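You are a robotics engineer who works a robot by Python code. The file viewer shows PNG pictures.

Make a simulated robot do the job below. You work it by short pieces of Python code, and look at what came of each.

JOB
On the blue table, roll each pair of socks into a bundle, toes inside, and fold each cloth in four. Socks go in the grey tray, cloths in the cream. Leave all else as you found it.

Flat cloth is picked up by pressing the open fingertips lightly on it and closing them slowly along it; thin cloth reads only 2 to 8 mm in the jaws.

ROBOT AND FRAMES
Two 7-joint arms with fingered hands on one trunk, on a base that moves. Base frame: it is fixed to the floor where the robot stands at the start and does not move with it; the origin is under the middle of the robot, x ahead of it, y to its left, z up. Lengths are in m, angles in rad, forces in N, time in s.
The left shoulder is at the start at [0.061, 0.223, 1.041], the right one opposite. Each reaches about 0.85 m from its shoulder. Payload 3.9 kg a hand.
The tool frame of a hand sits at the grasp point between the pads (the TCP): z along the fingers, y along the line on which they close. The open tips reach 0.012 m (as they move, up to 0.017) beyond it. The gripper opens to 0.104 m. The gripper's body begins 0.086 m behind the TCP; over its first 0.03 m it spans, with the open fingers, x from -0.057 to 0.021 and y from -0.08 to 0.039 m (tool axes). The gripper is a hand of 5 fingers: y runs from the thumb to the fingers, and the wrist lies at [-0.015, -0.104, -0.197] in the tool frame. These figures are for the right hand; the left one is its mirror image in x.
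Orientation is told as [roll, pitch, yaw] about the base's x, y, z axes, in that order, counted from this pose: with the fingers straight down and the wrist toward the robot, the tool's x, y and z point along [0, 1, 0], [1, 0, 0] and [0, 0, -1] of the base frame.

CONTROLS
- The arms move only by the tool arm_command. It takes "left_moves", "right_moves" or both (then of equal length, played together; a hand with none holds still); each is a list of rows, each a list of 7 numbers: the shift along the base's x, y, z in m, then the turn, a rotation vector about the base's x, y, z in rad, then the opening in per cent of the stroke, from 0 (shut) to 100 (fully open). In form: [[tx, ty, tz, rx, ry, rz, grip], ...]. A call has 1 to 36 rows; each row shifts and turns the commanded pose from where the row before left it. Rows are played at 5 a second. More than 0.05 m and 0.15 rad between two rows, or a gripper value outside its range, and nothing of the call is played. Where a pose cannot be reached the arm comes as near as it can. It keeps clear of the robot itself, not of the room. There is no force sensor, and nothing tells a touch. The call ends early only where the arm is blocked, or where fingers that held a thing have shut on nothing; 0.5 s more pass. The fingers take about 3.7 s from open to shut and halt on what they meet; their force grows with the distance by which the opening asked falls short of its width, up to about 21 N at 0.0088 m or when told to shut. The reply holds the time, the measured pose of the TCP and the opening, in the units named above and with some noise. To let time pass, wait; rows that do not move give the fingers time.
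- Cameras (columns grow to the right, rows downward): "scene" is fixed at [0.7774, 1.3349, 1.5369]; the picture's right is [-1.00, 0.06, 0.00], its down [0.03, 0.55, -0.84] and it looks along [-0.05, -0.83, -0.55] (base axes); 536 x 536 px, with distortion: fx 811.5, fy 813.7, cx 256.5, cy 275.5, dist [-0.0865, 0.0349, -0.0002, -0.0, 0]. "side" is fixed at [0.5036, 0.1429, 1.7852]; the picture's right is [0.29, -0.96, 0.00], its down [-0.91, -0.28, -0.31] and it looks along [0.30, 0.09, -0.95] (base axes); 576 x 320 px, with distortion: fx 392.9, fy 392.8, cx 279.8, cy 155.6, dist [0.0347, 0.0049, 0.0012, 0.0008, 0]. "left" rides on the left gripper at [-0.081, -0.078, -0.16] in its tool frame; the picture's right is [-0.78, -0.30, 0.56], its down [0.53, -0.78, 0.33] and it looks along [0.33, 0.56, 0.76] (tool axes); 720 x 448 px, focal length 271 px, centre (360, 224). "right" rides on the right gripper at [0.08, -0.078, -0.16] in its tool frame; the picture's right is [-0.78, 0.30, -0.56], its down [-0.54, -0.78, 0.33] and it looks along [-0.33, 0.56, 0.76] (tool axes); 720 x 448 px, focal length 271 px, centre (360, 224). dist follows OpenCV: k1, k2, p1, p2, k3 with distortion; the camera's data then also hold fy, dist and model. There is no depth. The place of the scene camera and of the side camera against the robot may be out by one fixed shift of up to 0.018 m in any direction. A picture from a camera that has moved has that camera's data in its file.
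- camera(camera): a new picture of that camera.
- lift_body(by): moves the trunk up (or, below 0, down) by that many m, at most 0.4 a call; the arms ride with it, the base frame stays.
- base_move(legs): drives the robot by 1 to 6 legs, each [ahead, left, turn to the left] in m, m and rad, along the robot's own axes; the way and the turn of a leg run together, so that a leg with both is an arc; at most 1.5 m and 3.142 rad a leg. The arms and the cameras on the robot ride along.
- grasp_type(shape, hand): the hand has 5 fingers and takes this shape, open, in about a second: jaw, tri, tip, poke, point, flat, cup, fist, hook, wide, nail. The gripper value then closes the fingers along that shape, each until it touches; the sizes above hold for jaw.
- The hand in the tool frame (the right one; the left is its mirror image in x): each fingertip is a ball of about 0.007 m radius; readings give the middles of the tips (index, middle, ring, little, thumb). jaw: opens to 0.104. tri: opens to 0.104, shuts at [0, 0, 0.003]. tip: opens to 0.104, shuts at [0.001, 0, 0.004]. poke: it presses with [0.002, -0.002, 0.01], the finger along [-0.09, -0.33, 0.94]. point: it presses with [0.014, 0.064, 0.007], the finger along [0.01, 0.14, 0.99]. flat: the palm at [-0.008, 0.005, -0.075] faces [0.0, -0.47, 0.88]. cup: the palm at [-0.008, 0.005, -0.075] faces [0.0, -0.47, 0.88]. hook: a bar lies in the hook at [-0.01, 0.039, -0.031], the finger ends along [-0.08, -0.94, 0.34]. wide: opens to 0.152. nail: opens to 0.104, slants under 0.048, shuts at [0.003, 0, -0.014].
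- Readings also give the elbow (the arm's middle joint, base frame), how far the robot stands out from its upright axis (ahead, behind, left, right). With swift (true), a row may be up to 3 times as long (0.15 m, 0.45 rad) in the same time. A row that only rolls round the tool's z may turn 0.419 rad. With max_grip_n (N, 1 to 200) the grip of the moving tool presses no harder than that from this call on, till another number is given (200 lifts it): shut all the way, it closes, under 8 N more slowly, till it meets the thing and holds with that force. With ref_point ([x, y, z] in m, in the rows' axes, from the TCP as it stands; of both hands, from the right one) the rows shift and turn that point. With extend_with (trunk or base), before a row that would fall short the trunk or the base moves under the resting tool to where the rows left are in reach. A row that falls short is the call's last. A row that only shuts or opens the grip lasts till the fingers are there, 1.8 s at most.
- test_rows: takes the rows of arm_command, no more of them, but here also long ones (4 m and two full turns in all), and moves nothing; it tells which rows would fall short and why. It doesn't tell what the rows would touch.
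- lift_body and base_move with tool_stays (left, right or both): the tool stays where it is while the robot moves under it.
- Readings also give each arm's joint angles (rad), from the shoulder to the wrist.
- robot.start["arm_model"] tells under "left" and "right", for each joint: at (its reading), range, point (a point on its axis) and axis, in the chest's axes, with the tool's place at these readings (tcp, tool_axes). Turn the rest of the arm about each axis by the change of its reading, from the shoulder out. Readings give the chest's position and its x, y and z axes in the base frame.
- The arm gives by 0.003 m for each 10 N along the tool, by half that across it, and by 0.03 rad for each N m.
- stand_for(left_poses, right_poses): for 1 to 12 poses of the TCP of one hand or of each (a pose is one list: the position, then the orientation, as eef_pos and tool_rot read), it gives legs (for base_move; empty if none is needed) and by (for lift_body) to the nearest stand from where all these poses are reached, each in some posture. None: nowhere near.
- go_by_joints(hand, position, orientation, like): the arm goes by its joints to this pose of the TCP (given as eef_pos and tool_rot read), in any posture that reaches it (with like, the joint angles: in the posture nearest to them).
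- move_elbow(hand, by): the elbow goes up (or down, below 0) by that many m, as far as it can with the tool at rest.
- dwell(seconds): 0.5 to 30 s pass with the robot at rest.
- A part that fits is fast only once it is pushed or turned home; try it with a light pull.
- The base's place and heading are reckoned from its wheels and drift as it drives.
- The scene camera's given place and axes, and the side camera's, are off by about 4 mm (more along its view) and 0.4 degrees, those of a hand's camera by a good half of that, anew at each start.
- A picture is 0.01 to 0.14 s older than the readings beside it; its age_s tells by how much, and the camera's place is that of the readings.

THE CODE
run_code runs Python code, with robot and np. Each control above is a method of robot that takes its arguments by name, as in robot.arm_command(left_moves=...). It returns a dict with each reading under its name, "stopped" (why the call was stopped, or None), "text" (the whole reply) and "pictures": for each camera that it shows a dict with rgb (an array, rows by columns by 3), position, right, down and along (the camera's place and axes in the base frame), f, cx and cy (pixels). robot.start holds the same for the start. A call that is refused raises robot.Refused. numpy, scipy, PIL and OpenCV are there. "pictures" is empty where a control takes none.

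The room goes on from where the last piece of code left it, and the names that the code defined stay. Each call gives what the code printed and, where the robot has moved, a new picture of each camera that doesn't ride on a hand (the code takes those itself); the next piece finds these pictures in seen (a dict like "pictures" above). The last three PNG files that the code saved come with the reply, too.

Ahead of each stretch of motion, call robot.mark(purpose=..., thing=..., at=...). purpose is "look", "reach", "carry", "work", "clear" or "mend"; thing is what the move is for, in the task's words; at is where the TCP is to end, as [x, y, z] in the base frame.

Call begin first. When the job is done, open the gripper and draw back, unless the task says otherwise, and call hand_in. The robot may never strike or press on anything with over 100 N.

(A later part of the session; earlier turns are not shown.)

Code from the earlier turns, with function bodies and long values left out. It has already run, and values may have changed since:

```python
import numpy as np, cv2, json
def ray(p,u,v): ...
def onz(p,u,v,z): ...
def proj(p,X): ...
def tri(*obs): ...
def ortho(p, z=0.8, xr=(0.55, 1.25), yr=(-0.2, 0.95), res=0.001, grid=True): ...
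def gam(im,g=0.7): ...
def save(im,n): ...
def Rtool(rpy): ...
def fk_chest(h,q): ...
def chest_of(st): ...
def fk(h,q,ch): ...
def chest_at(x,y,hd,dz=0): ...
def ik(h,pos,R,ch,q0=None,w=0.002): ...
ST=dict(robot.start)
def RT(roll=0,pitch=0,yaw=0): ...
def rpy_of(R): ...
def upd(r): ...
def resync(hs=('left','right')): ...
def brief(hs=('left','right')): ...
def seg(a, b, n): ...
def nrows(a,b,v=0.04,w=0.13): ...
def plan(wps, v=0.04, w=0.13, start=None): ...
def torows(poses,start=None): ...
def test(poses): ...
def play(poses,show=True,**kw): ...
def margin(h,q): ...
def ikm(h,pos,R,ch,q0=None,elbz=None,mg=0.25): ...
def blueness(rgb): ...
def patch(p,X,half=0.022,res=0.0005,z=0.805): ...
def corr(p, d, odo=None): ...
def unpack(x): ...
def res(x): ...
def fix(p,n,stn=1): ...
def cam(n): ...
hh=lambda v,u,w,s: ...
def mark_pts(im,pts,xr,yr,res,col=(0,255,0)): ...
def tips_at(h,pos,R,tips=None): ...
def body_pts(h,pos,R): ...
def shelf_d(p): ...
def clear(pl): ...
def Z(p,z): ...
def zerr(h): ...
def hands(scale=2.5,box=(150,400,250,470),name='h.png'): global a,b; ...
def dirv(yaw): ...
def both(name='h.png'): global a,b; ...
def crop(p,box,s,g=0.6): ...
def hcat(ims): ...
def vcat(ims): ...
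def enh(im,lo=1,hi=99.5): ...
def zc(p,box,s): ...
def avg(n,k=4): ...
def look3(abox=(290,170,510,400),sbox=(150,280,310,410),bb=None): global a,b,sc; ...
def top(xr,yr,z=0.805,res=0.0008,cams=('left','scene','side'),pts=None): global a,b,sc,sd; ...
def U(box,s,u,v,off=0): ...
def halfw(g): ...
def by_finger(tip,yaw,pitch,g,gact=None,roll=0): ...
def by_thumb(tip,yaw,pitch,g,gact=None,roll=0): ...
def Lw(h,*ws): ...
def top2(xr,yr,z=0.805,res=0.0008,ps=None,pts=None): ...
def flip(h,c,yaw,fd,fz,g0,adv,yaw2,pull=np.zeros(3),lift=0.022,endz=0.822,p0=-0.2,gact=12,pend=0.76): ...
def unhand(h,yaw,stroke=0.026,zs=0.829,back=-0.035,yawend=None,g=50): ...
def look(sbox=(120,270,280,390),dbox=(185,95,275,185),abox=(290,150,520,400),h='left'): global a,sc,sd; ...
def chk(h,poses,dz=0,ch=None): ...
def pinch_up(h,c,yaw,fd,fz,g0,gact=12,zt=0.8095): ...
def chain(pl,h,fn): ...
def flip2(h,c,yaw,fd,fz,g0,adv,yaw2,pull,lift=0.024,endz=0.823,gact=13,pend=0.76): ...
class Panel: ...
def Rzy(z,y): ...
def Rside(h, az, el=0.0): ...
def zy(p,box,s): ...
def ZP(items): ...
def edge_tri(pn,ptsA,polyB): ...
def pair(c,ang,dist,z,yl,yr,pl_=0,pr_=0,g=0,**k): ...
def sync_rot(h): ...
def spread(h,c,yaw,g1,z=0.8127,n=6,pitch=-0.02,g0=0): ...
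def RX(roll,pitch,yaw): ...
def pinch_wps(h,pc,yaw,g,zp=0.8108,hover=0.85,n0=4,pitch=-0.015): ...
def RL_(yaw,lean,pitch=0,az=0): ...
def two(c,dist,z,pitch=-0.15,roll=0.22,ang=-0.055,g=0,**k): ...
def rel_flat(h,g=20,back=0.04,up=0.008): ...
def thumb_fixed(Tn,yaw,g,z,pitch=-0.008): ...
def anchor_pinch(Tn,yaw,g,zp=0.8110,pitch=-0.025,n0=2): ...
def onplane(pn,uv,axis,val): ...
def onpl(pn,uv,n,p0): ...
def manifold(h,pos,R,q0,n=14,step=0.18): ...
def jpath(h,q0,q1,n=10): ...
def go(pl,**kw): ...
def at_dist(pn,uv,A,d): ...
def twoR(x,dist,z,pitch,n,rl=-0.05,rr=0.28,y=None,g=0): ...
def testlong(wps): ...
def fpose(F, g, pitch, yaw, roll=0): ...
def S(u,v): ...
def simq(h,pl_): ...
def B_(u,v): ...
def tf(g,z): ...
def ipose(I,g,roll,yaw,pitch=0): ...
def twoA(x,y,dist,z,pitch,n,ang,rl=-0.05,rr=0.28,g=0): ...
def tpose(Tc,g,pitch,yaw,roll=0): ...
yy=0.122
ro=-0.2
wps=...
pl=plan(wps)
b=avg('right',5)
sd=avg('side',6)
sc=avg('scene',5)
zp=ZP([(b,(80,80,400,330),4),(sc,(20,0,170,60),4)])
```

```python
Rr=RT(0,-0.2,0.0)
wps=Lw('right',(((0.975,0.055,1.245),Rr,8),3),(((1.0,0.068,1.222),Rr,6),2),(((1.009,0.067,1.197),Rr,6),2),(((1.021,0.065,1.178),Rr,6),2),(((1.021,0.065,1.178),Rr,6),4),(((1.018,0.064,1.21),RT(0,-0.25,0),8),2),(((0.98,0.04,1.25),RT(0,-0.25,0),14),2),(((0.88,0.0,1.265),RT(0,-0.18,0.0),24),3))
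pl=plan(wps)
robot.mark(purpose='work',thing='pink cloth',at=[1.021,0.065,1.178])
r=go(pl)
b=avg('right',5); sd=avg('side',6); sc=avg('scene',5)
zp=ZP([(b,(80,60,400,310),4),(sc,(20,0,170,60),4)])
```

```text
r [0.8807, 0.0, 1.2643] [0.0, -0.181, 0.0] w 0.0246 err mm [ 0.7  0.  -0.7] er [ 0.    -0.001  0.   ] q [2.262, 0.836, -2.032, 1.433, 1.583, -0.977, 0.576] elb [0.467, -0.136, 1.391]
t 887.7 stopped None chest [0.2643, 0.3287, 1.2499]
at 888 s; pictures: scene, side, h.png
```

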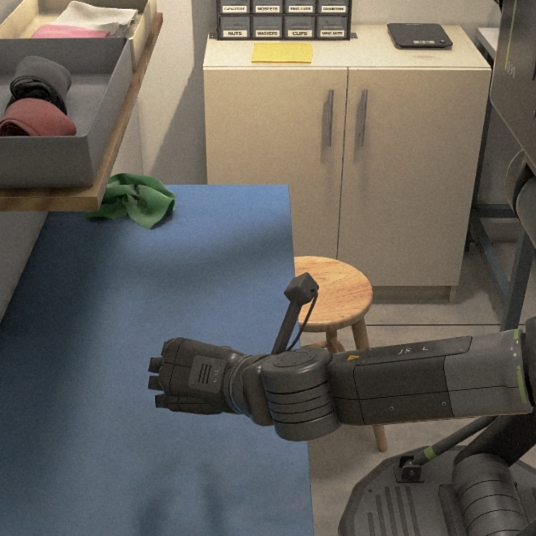

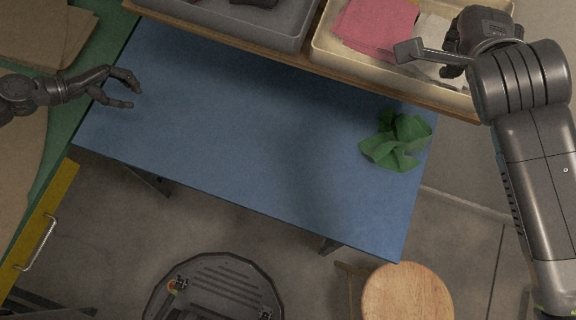

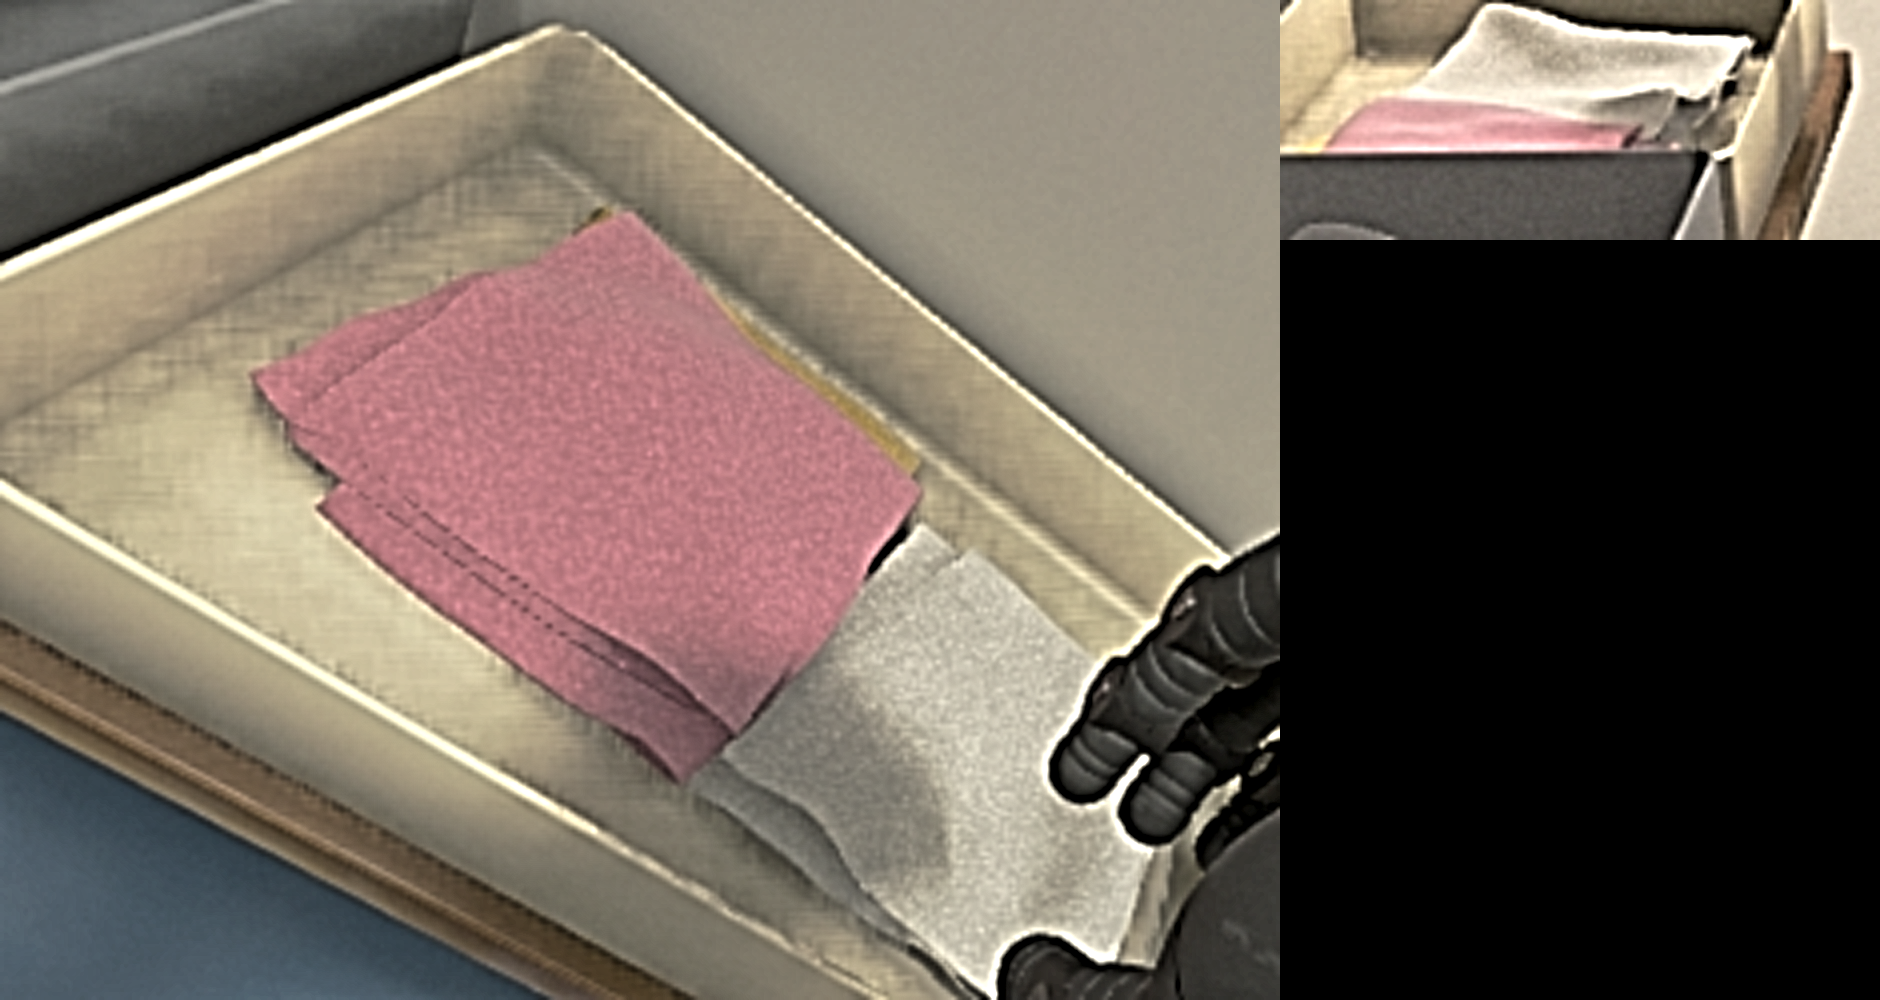

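```python
print([zp.z(uv,z).round(3) for uv,z in [((252,377),1.16),((292,432),1.166),((317,510),1.16)]])
a=avg('left',8); sd=avg('side',12); sc=avg('scene',10)
zp=ZP([(sd,(352,120,412,178),11),(sc,(115,175,185,235),10)])
```

```text
[array([0.952, 0.185, 1.16 ]), array([0.941, 0.169, 1.166]), array([0.931, 0.156, 1.16 ])]
at 888 s; pictures: h.png
```

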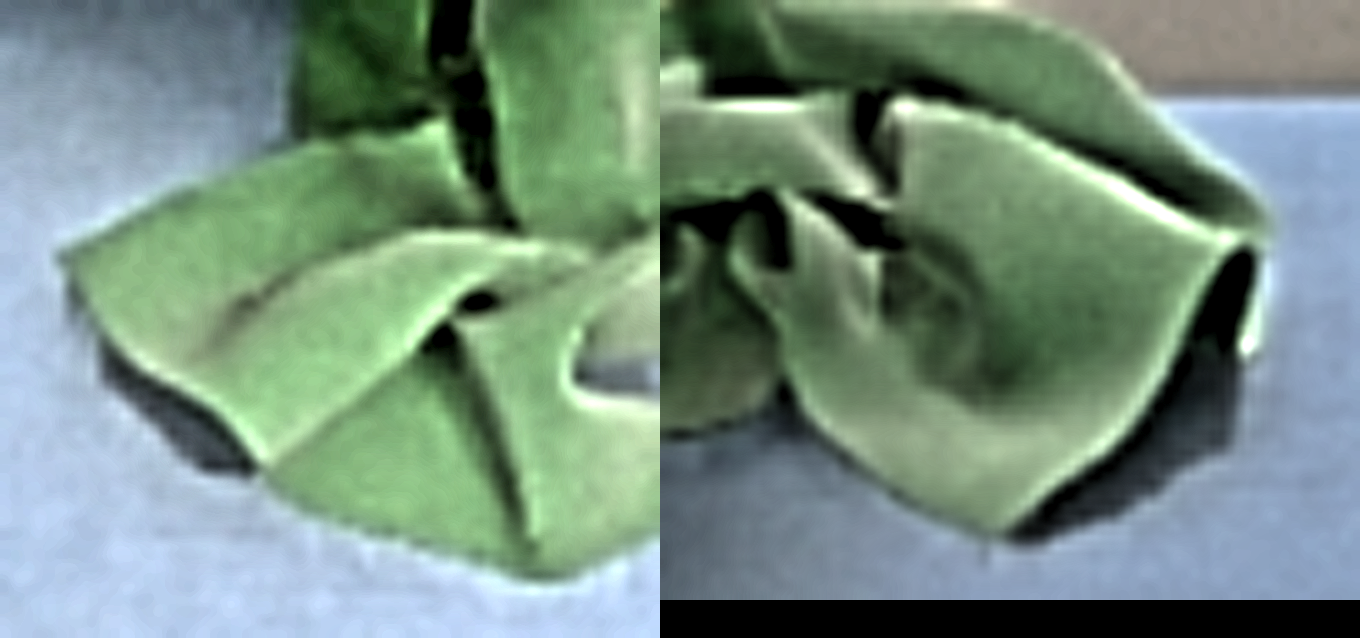

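```python
print('G1',zp.tri((60,262),(997,537)))
print('ridge end',zp.tri((268,467),(1240,240)))
print('near edge');edge_tri(zp,[(85,305),(115,345),(165,380),(220,415)],[(997,537),(1060,485),(1130,425),(1180,330),(1220,260)])
print('far edge');edge_tri(zp,[(110,228),(180,190),(260,160),(340,137),(440,120)],[(997,537),(900,490),(820,420),(785,345),(735,265),(735,220),(770,195)])
print('valley',zp.tri((200,350),(1010,400)))
```

```text
G1 (array([0.8955, 0.0517, 0.8017]), [0.0018, 0.0018])
ridge end (array([ 0.8504, -0.0026,  0.8317]), [0.0031, 0.0031])
near edge
(85, 305) [1089.  460.] (array([0.88  , 0.045 , 0.8141]), [0.0001, 0.0001])
(115, 345) [1157.  374.] (array([0.8672, 0.0374, 0.8274]), [0.0, 0.0])
(165, 380) [1212.  275.] (array([0.857 , 0.0262, 0.8413]), [0.0, 0.0])
(220, 415) [1220.  260.] (array([0.8554, 0.0116, 0.8361]), [0.0009, 0.0009])
far edge
(110, 228) [957. 517.] (array([0.9052, 0.0427, 0.8018]), [0.0002, 0.0002])
(180, 190) [883. 475.] (array([0.9192, 0.0291, 0.8033]), [0.0, 0.0])
(260, 160) [823. 423.] (array([0.9312, 0.0129, 0.8056]), [0.0, 0.0])
(340, 137) [785. 345.] (array([ 0.9389, -0.0028,  0.8137]), [0.0001, 0.0001])
(440, 120) [741. 275.] (array([ 0.9484, -0.0238,  0.8174]), [0.0, 0.0])
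valley (array([0.8888, 0.0144, 0.8065]), [0.0083, 0.0083])
at 888 s; pictures: none, as the robot has not moved
```

```python
Rg=RT(0,-0.15,1.0)
wps=Lw('right',(((0.78,0.0,1.225),RT(0,-0.1,0.1),30),3),(((0.76,-0.01,1.06),RT(0,-0.15,0.5),36),5),(((0.785,-0.01,0.94),RT(0,-0.18,0.85),40),4),(((0.86,-0.004,0.885),Rg,40),3))
pl=plan(wps); clear(pl); ch=chest_of(ST); print(simq('right',pl['right'])[::3])
robot.mark(purpose='reach',thing='green cloth',at=[0.868,-0.003,0.822])
r=go(pl)
b=avg('right',4); sc=avg('scene',4); a=avg('left',3)
zp=ZP([(b,(180,150,480,420),3),(sc,(90,130,210,240),6)])
```

```text
right rows 15 shelf clearance 0.019 at 14 body over table 0.109
[array([ 2.3 ,  0.92, -2.04,  1.56,  1.57, -1.  ,  0.59]), array([ 2.31,  1.15, -2.08,  1.85,  1.55, -0.98,  0.51]), array([ 2.12,  1.27, -2.15,  1.89,  1.59, -0.7 ,  0.16]), array([ 1.79,  1.22, -2.07,  1.71,  2.  , -0.51, -0.53]), array([ 1.41,  1.03, -1.81,  1.32,  2.4 , -0.64, -1.18])]
r [0.8598, -0.004, 0.8848] [0.002, -0.15, 0.998] w 0.0405 err mm [-0.2  0.  -0.2] er [ 0.001  0.002 -0.002] q [1.271, 0.778, -1.665, 0.887, 2.456, -0.86, -1.401] elb [0.517, -0.123, 1.175]
t 891.2 stopped None chest [0.2641, 0.3285, 1.2502]
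at 891 s; pictures: scene, side, h.png
```

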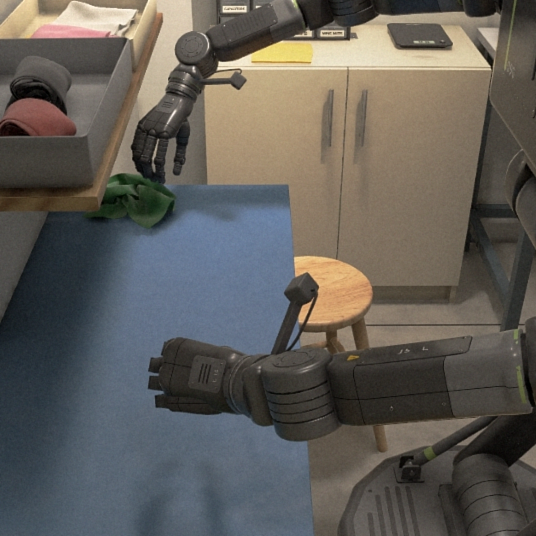

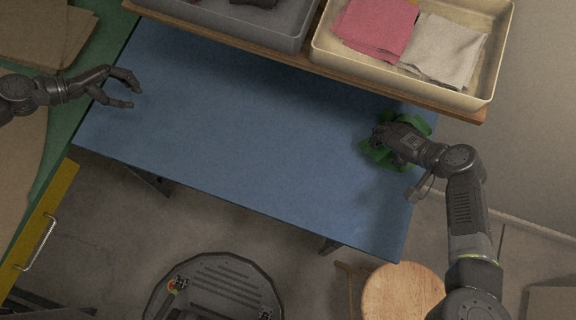

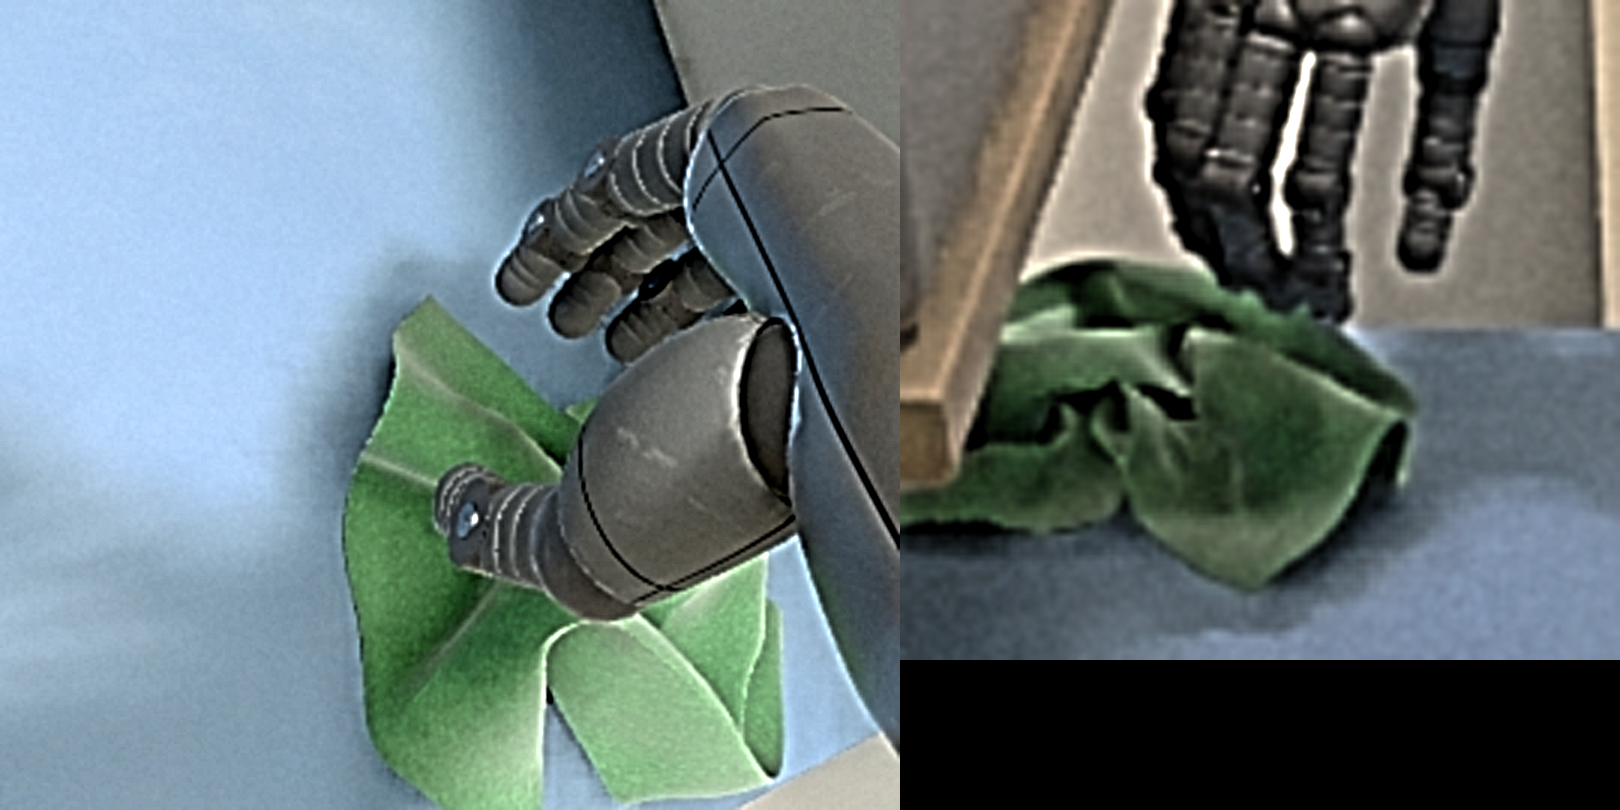

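```python
E=zp.tri((358,460),(1400,415)); print(E)
edge_tri(zp,[(400,468),(432,478)],[(1400,415),(1330,385),(1260,350),(1195,332)])
print(zp.tri((430,297),(1255,588)))
```

```text
(array([ 0.8499, -0.0069,  0.8286]), [0.0034, 0.0034])
(400, 468) [1385.  409.] (array([ 0.8573, -0.0106,  0.8306]), [0.0001, 0.0001])
(432, 478) [1359.  398.] (array([ 0.8655, -0.0149,  0.8325]), [0.0001, 0.0001])
(array([0.8963, 0.0513, 0.8038]), [0.0001, 0.0001])
at 891 s; pictures: none, as the robot has not moved
```

```python
Rg=RT(0,-0.1,1.0); pg=np.array([0.863,-0.011,0.818])
wps=Lw('right',(((0.863,-0.01,0.845),Rg,36),2),((pg,Rg,36),2),((pg,Rg,0),9),((pg,Rg,0),2),(((0.845,0.005,0.865),RT(0,-0.12,0.9),0),3))
pl=plan(wps); clear(pl)
robot.mark(purpose='reach',thing='green cloth',at=list(pg))
r=go(pl)
b=avg('right',2); sc=avg('scene',2)
zp=ZP([(b,(180,150,480,420),3),(sc,(90,130,210,240),6)])
```

```text
right rows 18 shelf clearance 0.030 at 0 body over table 0.041
r [0.8451, 0.0054, 0.8647] [0.002, -0.12, 0.901] w 0.0095 err mm [ 0.1  0.4 -0.3] er [0.001 0.002 0.001] q [1.237, 0.838, -1.67, 1.056, 2.334, -0.691, -1.218] elb [0.501, -0.137, 1.171]
t 896.5 stopped None chest [0.2643, 0.3288, 1.2501]
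at 897 s; pictures: scene, side, h.png
```

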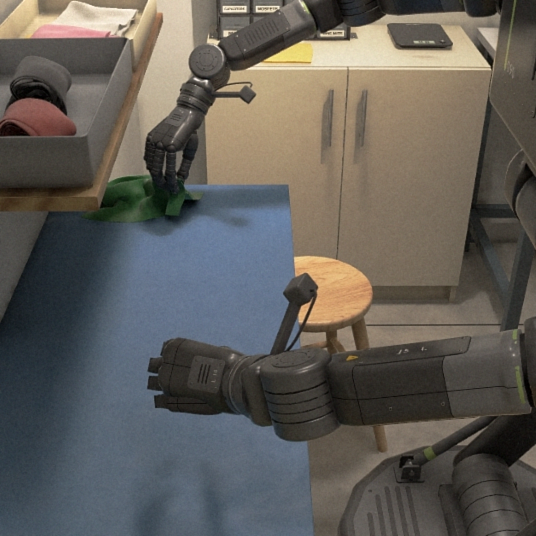

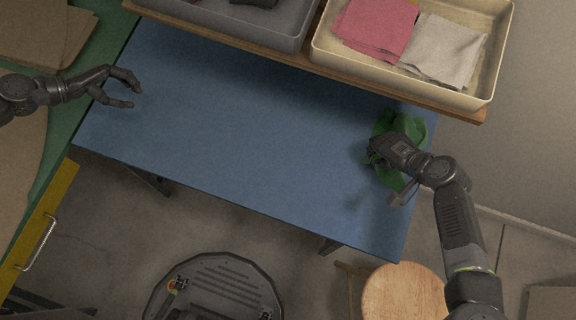

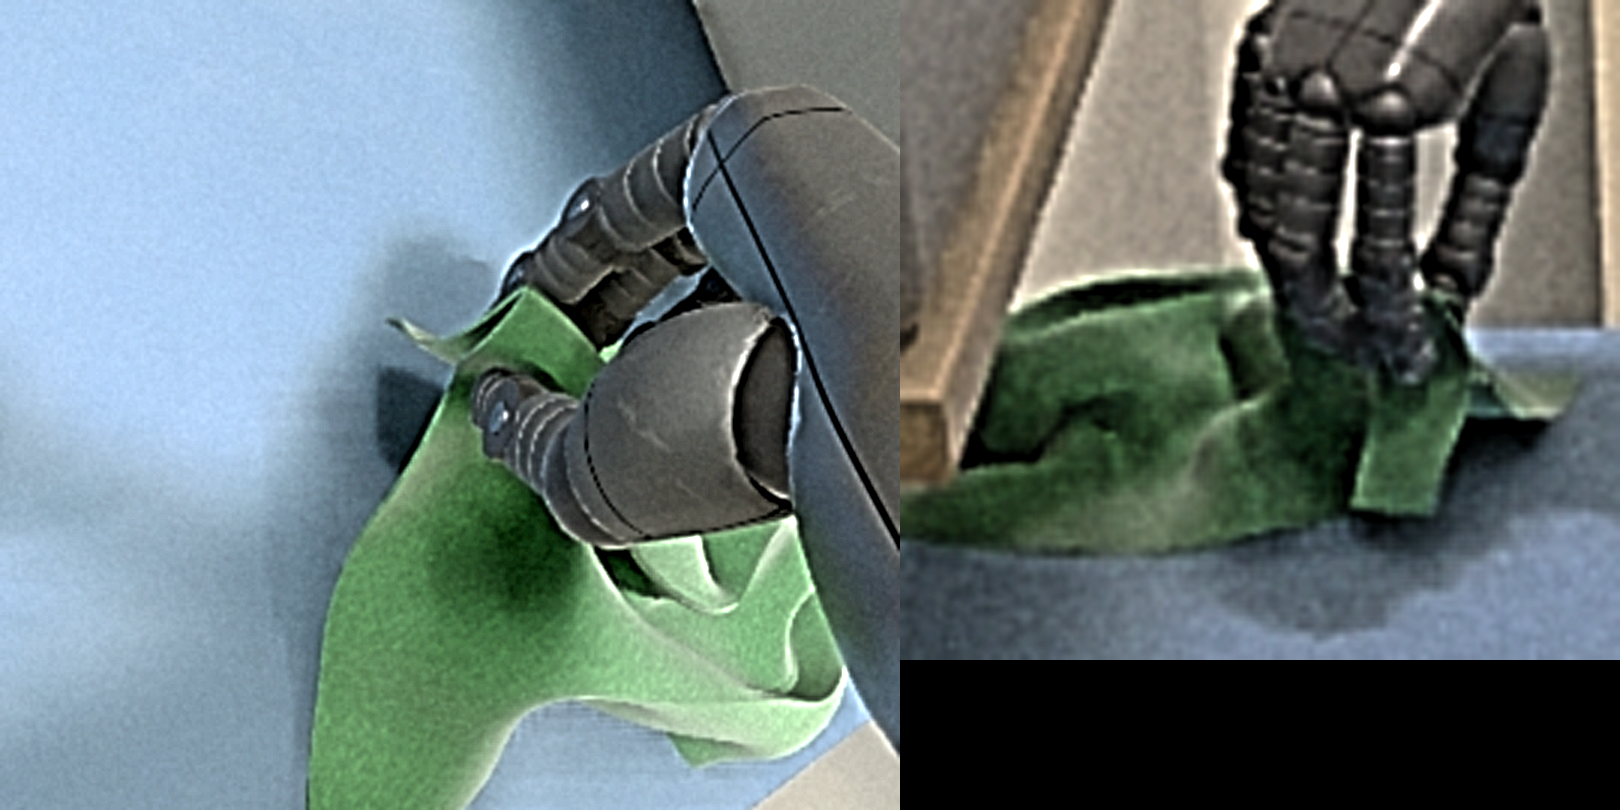

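```python
wps=Lw('right',(((0.795,0.07,0.915),RT(0,-0.14,0.65),0),3),(((0.77,0.16,1.02),RT(0.05,-0.12,0.3),0),4),(((0.77,0.25,1.14),RT(0.1,-0.1,0.0),0),5))
pl=plan(wps); clear(pl); ch=chest_of(ST); print(simq('right',pl['right'])[::3])
robot.mark(purpose='carry',thing='green cloth',at=[0.77,0.25,1.14])
r=go(pl)
for i in range(16): cam('right')
b=avg('right',3); sc=avg('scene',3); a=avg('left',3); sd=avg('side',3)
zp=ZP([(b,(180,170,440,410),3),(sc,(160,60,290,290),3),(a,(560,0,720,260),3)])
```

```text
right rows 12 shelf clearance 0.045 at 8 body over table 0.105
[array([ 1.33,  0.91, -1.8 ,  1.29,  2.22, -0.51, -0.96]), array([ 1.53,  1.  , -1.92,  1.78,  1.15, -0.44,  0.43]), array([ 1.59,  0.91, -1.75,  2.03,  0.88, -0.89,  1.05]), array([ 1.72,  0.73, -1.66,  2.04,  0.97, -1.19,  1.31])]
r [0.7703, 0.2514, 1.1399] [0.099, -0.098, 0.005] w 0.0046 err mm [ 0.3  1.4 -0.1] er [-0.001  0.002  0.005] q [1.958, 0.581, -1.775, 1.988, 1.133, -1.225, 1.51] elb [0.55, -0.072, 1.353]
t 900.0 stopped None chest [0.2643, 0.3306, 1.2499]
at 904 s; pictures: scene, side, h.png
```

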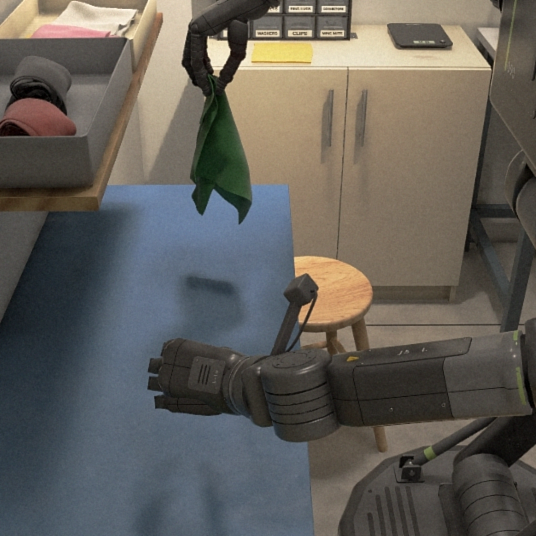

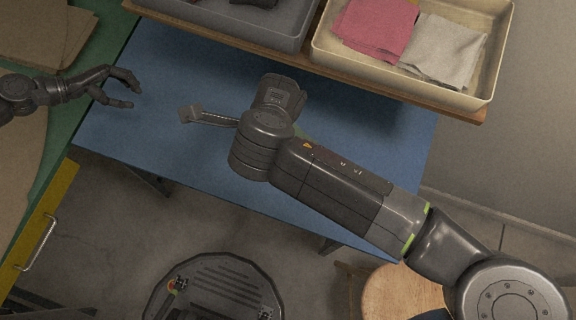

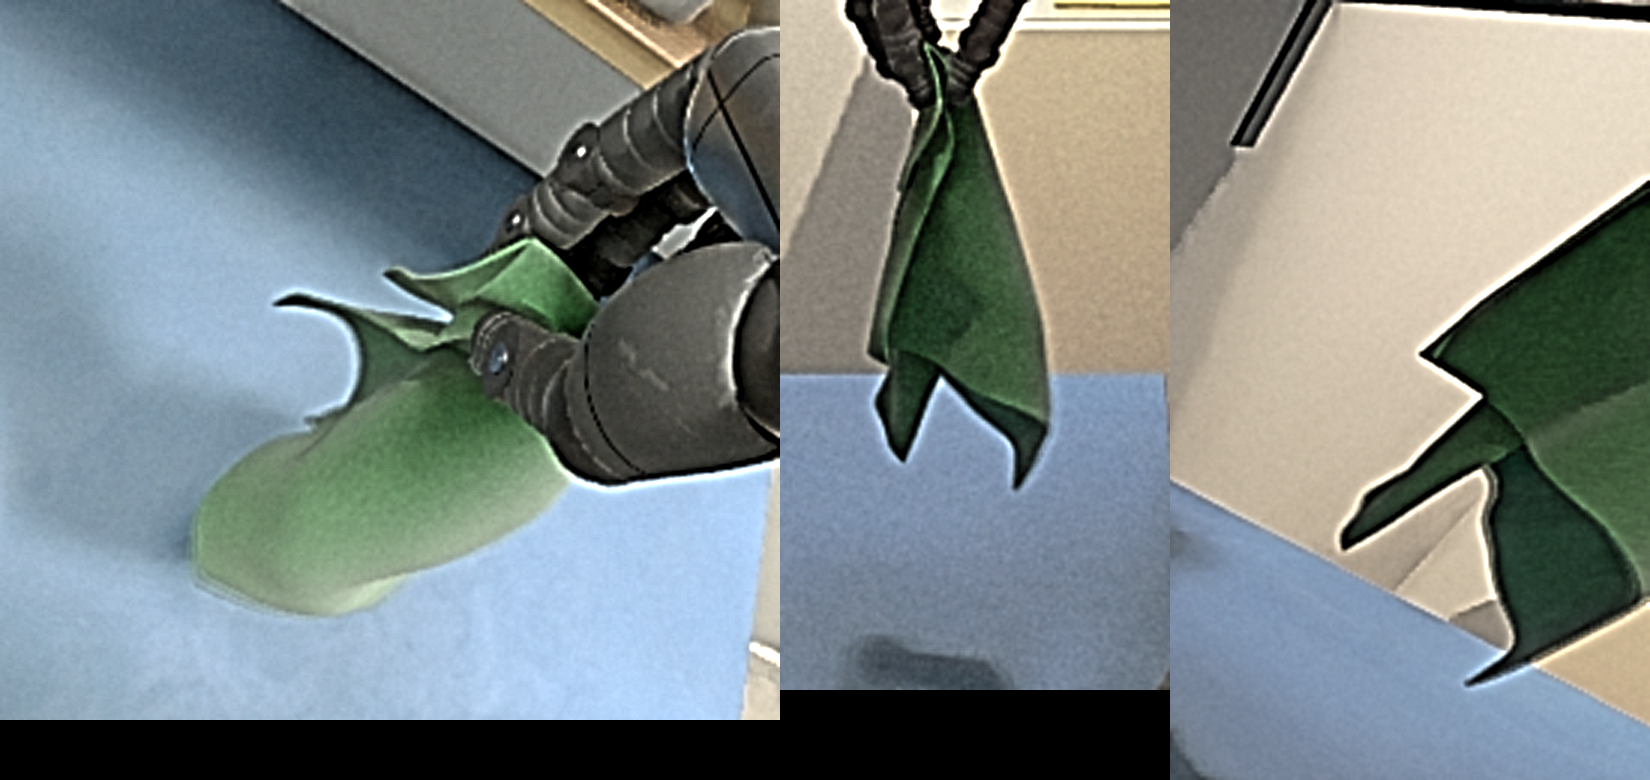

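```python
b=avg('right',4); sc=avg('scene',4); a=avg('left',4)
zp=ZP([(b,(255,235,375,330),6),(sc,(180,110,255,230),6),(a,(605,65,720,240),4)])
```

```text
at 904 s; pictures: h.png
```

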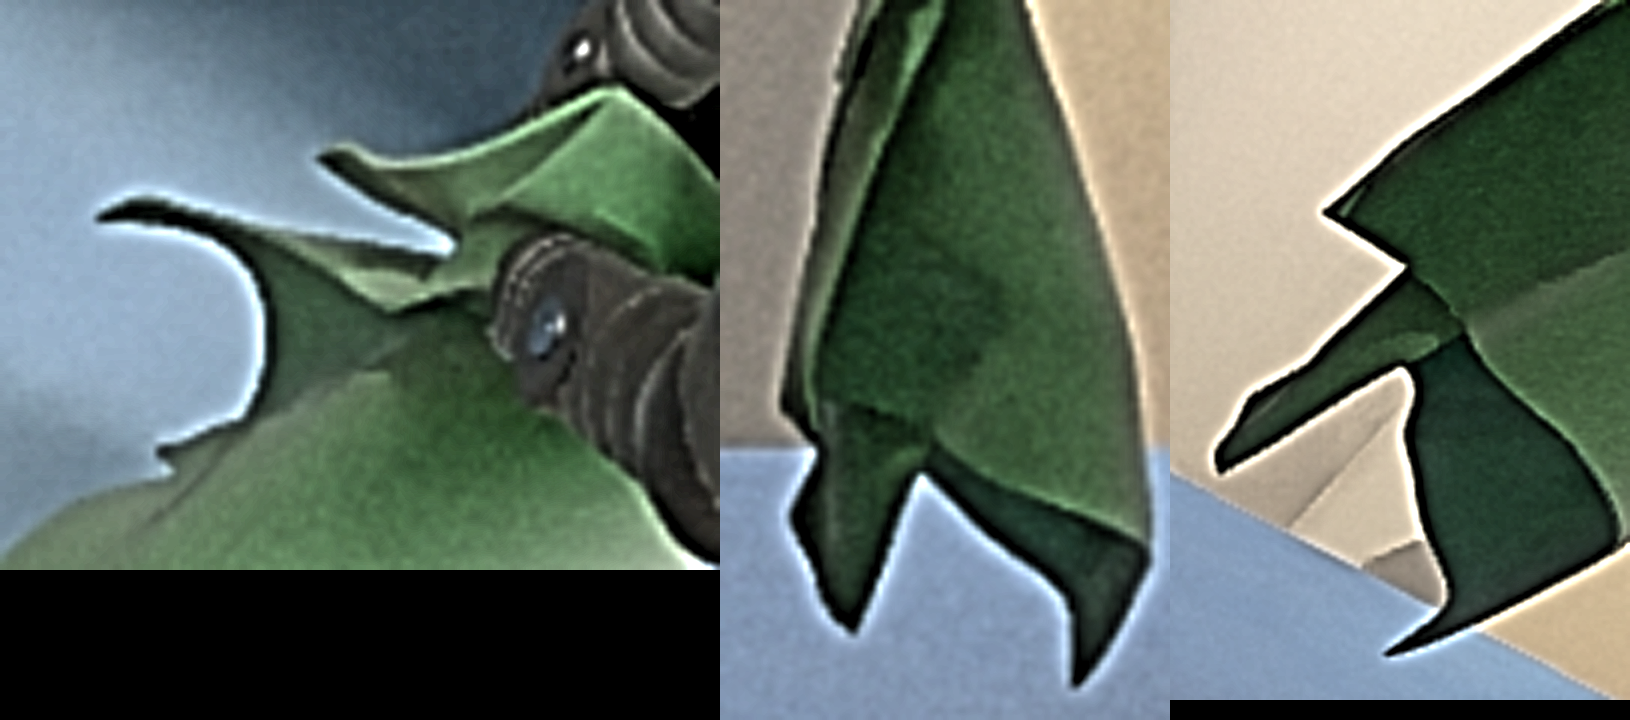

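```python
print('G2',zp.tri((97,218),(1322,212)),zp.tri((97,218),(812,440)))
print('far bottom',zp.tri((157,452),(853,633),(1218,473)))
print('G1',zp.tri((316,158),(835,75)))
print('bottom edge');edge_tri(zp,[(150,222),(210,238),(255,275),(268,330),(255,400)],[(1322,212),(1405,265),(1465,330),(1500,385)])
print('upper edge');edge_tri(zp,[(140,200),(200,212),(270,238),(340,275),(390,305)],[(1322,212),(1400,150),(1480,90),(1600,5)])
print('near bottom',[zp.z((1075,688),z).round(3) for z in (0.89,0.9,0.91,0.92)])
```

```text
G2 (array([0.8031, 0.2942, 1.0151]), [0.002, 0.002]) (array([0.802 , 0.2937, 1.0127]), [0.0001, 0.0001])
far bottom (array([0.7946, 0.2529, 0.9377]), [0.0012, 0.0005, 0.0007])
G1 (array([0.7913, 0.2765, 1.0963]), [0.0027, 0.0027])
bottom edge
(150, 222) [1329.  216.] (array([0.8055, 0.2851, 1.0138]), [0.0001, 0.0001])
(210, 238) [1329.  216.] (array([0.8088, 0.2737, 1.012 ]), [0.0001, 0.0001])
(255, 275) [1343.  225.] (array([0.8078, 0.2626, 1.0091]), [0.0, 0.0])
(268, 330) [1374.  245.] (array([0.8009, 0.2553, 1.0058]), [0.0001, 0.0001])
(255, 400) [1418.  279.] (array([0.7894, 0.2511, 1.0011]), [0.0, 0.0])
upper edge
(140, 200) [1368.  176.] (array([0.8033, 0.2895, 1.0248]), [0.0, 0.0])
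(200, 212) [1413.  140.] (array([0.8027, 0.2802, 1.0328]), [0.0, 0.0])
(270, 238) [1377.  168.] (array([0.8089, 0.2655, 1.0235]), [0.0, 0.0])
(340, 275) [1322.  212.] (array([0.8171, 0.2472, 1.0077]), [0.0007, 0.0007])
(390, 305) [1322.  212.] (array([0.8191, 0.235 , 1.0052]), [0.0021, 0.0021])
near bottom [array([0.738, 0.2  , 0.89 ]), array([0.738, 0.218, 0.9  ]), array([0.739, 0.235, 0.91 ]), array([0.739, 0.253, 0.92 ])]
at 904 s; pictures: none, as the robot has not moved
```

```python
RL=RT(-1.3,0,0.25); pg=np.array([0.8045,0.2805,1.0265])
wps=Lw('left',(((0.785,0.41,1.02),RT(-1.2,-0.03,0.18),22),6),(((0.793,0.325,1.035),RL,22),3),((pg,RL,22),3),((pg,RL,0),6),((pg,RL,0),1))
pl=plan(wps); clear(pl); ch=chest_of(ST); print(simq('left',pl['left'])[::4])
robot.mark(purpose='reach',thing='green cloth corner',at=list(pg))
r=go(pl)
b=avg('right',2); sc=avg('scene',2); a=avg('left',2)
zp=ZP([(a,(320,180,520,380),4),(b,(200,200,400,360),4)]); print(ST['left_fingertips'])
```

```text
left rows 19 shelf clearance 0.081 at 11 body over table 0.137
[array([ 0.68,  1.17, -1.07,  1.59, -0.61,  0.37,  2.67]), array([ 0.98,  1.1 , -1.44,  1.92, -0.28, -0.17,  2.75]), array([ 0.91,  0.79, -1.36,  1.98, -0.22, -0.55,  2.75]), array([ 0.93,  0.65, -1.37,  1.88, -0.23, -0.6 ,  2.73]), array([ 0.93,  0.65, -1.37,  1.88, -0.23, -0.6 ,  2.73])]
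l [0.805, 0.2827, 1.0279] [-1.297, -0.002, 0.253] w 0.0054 err mm [0.5 2.2 1.4] er [ 0.003 -0.001  0.003] q [0.813, 0.635, -1.227, 1.895, -0.141, -0.59, 2.553] elb [0.525, 0.719, 1.066]
t 910.1 stopped None chest [0.2645, 0.3283, 1.2505]
[[-0.005, 0.0087, 0.0025], [0.0106, 0.0069, 0.0026], [0.0273, 0.0055, -0.0003], [0.0429, 0.0067, -0.0122], [0.0005, -0.0053, 0.0005]]
at 910 s; pictures: scene, side, h.png
```

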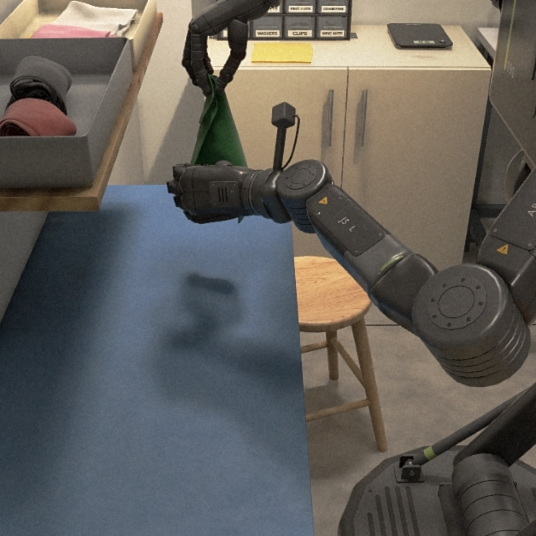

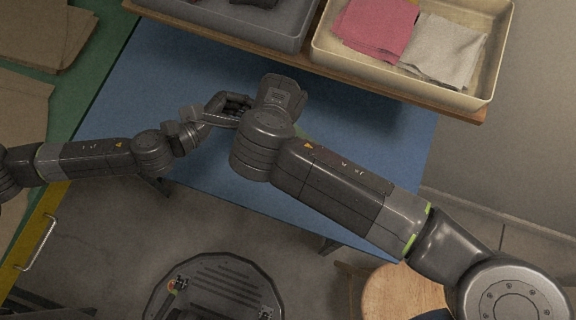

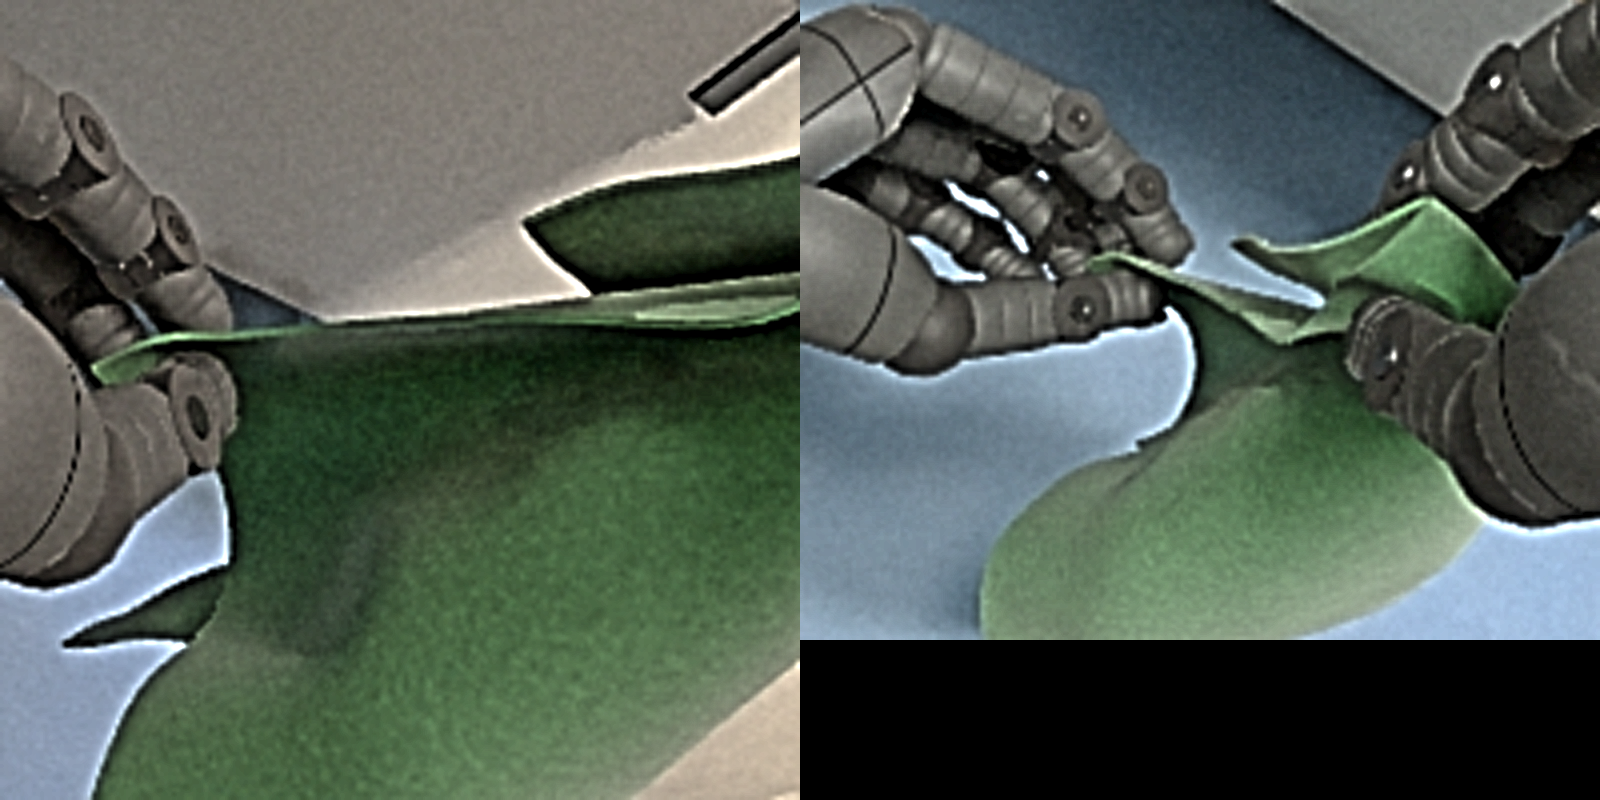

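```python
wps=[{'left':((0.79,0.345,1.085),RT(-1.0,-0.03,0.15),0),'right':((0.775,0.237,1.11),RT(0.7,-0.06,0.0),0),'n':5},
     {'left':((0.78,0.36,1.13),RT(-0.6,-0.06,0.08),0),'right':((0.775,0.235,1.10),RT(0.9,-0.04,0.0),20),'n':5},
     {'left':((0.77,0.37,1.19),RT(0.3,-0.1,0.0),0),'right':((0.76,0.17,1.04),RT(1.2,0,0.0),22),'n':7}]
pl=plan(wps); clear(pl); ch=chest_of(ST)
print(simq('left',pl['left'])[-1],simq('right',pl['right'])[-1])
print([round(float(np.linalg.norm(l[0]-r_[0])),3) for l,r_ in zip(pl['left'],pl['right'])])
robot.mark(purpose='work',thing='green cloth',at=[0.77,0.37,1.19])
r=go(pl)
for i in range(20): cam('right')
b=avg('right',3); sc=avg('scene',3); a=avg('left',3); sd=avg('side',4)
zp=ZP([(b,(0,90,340,390),2),(sc,(170,60,290,320),3),(a,(340,200,600,400),2),(sd,(170,70,265,175),5)])
```

```text
left rows 17 shelf clearance 0.045 at 5 body over table 0.205
right rows 17 shelf clearance 0.037 at 9 body over table 0.209
[ 2.04  0.34 -1.72  1.82  1.23 -1.68  1.38] [ 0.86  1.1  -1.16  1.84  2.18 -0.27  0.32]
[0.111, 0.103, 0.1, 0.104, 0.112, 0.113, 0.115, 0.119, 0.123, 0.129, 0.144, 0.16, 0.177, 0.195, 0.213, 0.231, 0.25]
l [0.771, 0.3701, 1.1913] [0.304, -0.101, -0.003] w 0.003 err mm [1.  0.1 1.3] er [ 0.004 -0.001 -0.003] q [2.075, 0.337, -1.751, 1.822, 1.251, -1.653, 1.386] elb [0.596, 0.625, 1.399]
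r [0.761, 0.1696, 1.0394] [1.204, -0.004, 0.0] w 0.023 err mm [ 1.  -0.4 -0.6] er [ 0.004 -0.004  0.   ] q [0.885, 1.107, -1.196, 1.847, 2.239, -0.255, 0.267] elb [0.409, -0.187, 1.1521]
t 914.8 stopped None chest [0.2643, 0.3267, 1.25]
at 918 s; pictures: scene, side
```

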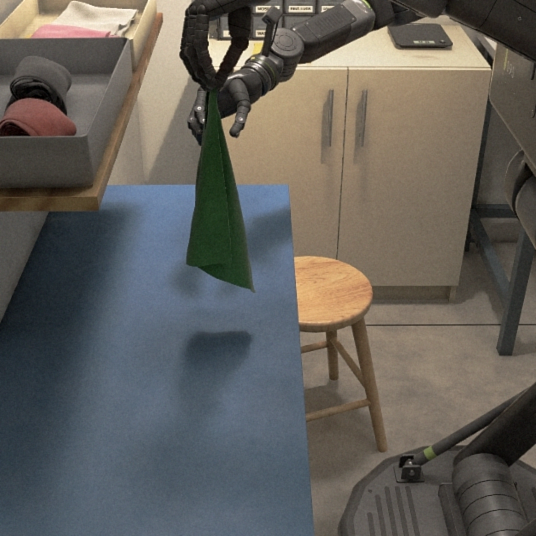

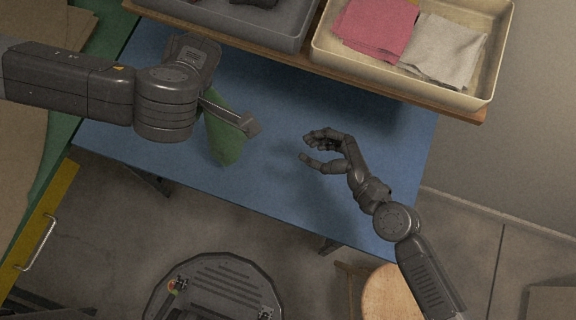

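```python
b=avg('right',5); sc=avg('scene',6); a=avg('left',5); sd=avg('side',5)
zp=ZP([(b,(0,110,340,380),3),(sc,(175,80,270,305),4)])
save(hcat([zy(a,(340,200,620,390),3),zy(sd,(185,80,265,175),6)]),'g.png')
```

```text
at 918 s; pictures: h.png, g.png
```

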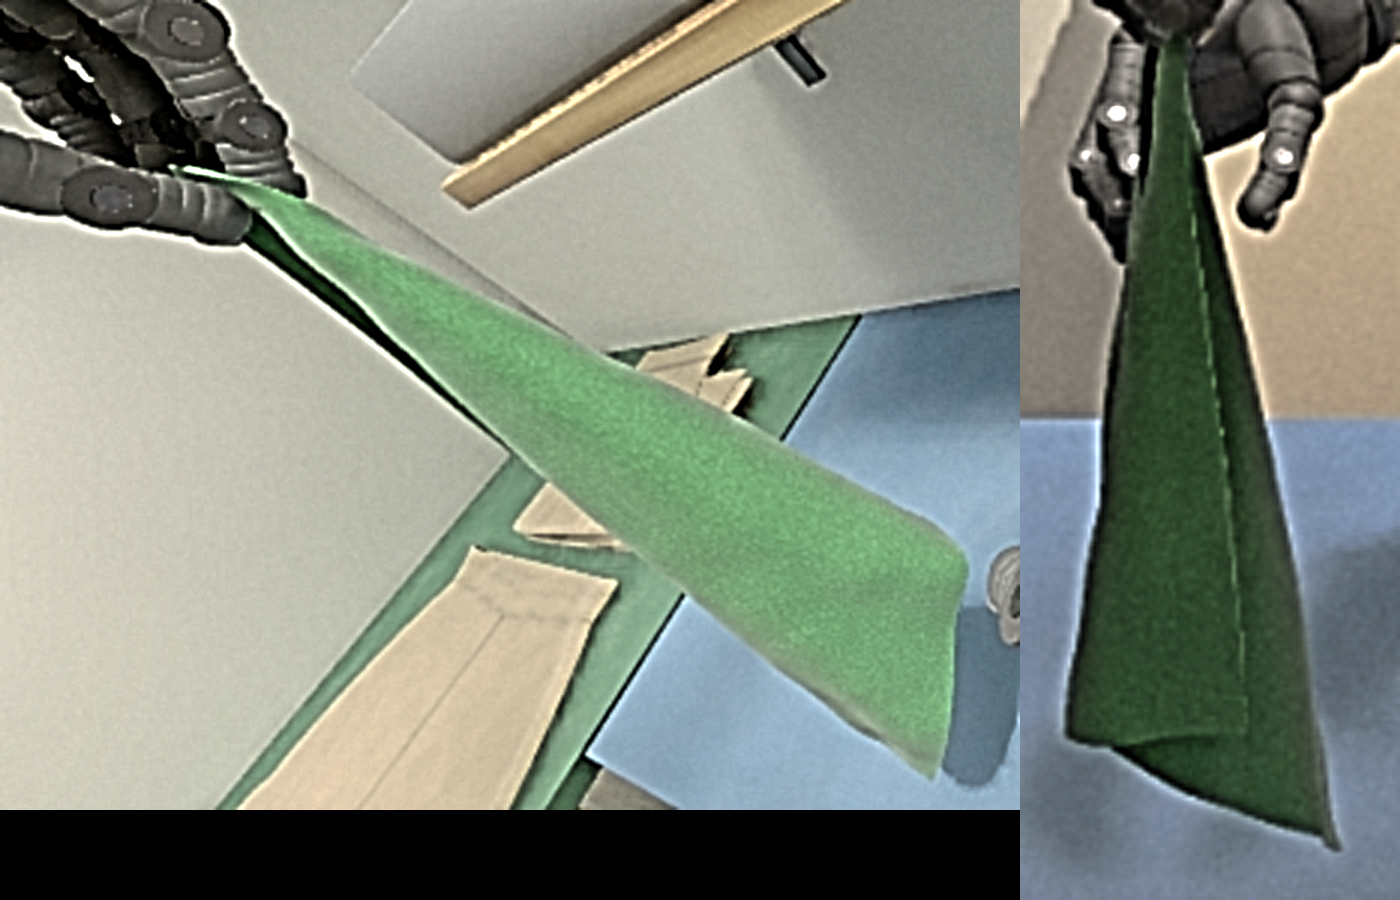

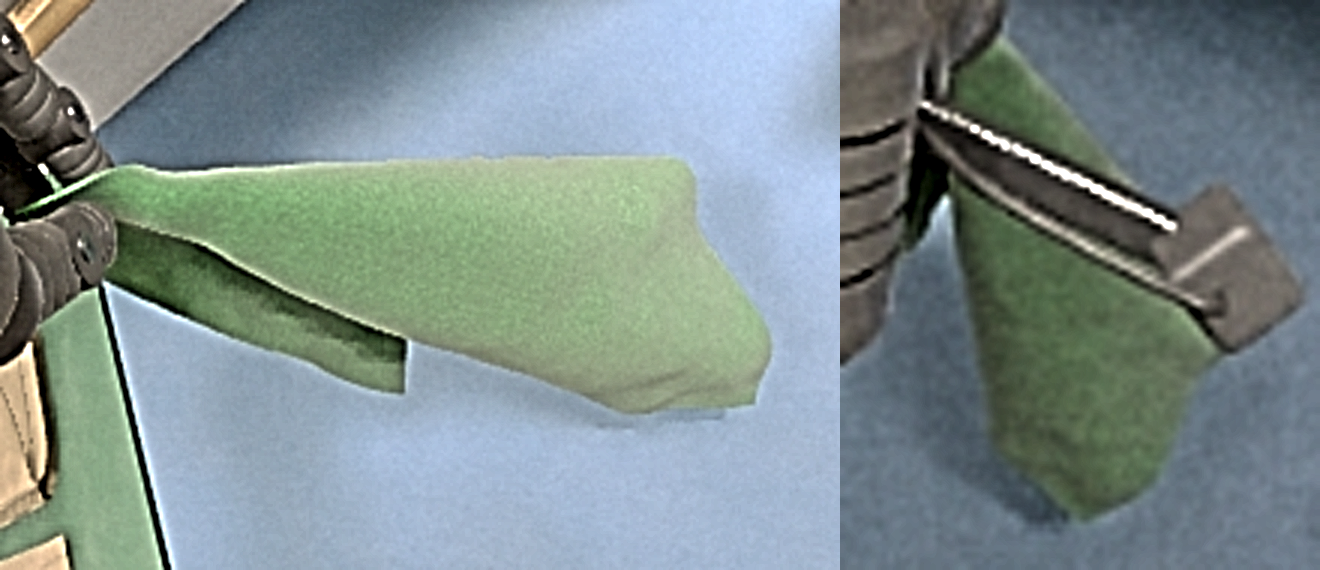

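```python
zg=Panel([(a,(340,200,620,390),3),(sd,(185,80,265,175),6)])
print('C',tri(zg.pt(403,392),zp.pt(1245,730)))
print('p1',tri(zg.pt(755,405),zp.pt(935,778),zg.pt(1080,520)), tri(zg.pt(755,405),zp.pt(935,778),zp.pt(1338,850)))
print('p2',tri(zg.pt(630,412),zg.pt(1000,465)), tri(zg.pt(630,412),zp.pt(870,735)),tri(zg.pt(630,412),zp.pt(1310,690)))
print('p3',tri(zg.pt(685,160),zp.pt(962,555)))
pL=np.array([0.771,0.370,1.188])
print(at_dist(zg,(630,412),pL,0.215),at_dist(zg,(755,405),pL,0.215),at_dist(zg,(755,405),pL,0.31))
save(hcat([zy(a,(510,280,620,360),8),zy(sc,(210,220,270,300),9)]),'g.png')
```

```text
C (array([0.756 , 0.4342, 0.9667]), [0.0004, 0.0004])
p1 (array([0.7182, 0.3495, 0.8605]), [0.001, 0.0006, 0.0008]) (array([0.719 , 0.3493, 0.8599]), [0.0016, 0.0006, 0.0017])
p2 (array([0.73  , 0.3893, 0.8669]), [0.0018, 0.0018]) (array([0.7287, 0.389 , 0.8733]), [0.0013, 0.0013]) (array([0.727 , 0.3672, 0.9394]), [0.0044, 0.0044])
p3 (array([0.7898, 0.298 , 0.9454]), [0.0005, 0.0005])
[array([0.678, 0.24 , 1.332]), array([0.718, 0.354, 0.98 ])] [array([0.679, 0.242, 1.334]), array([0.707, 0.32 , 0.989])] [array([0.67 , 0.218, 1.439]), array([0.716, 0.343, 0.884])]
at 918 s; pictures: h.png, g.png
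```

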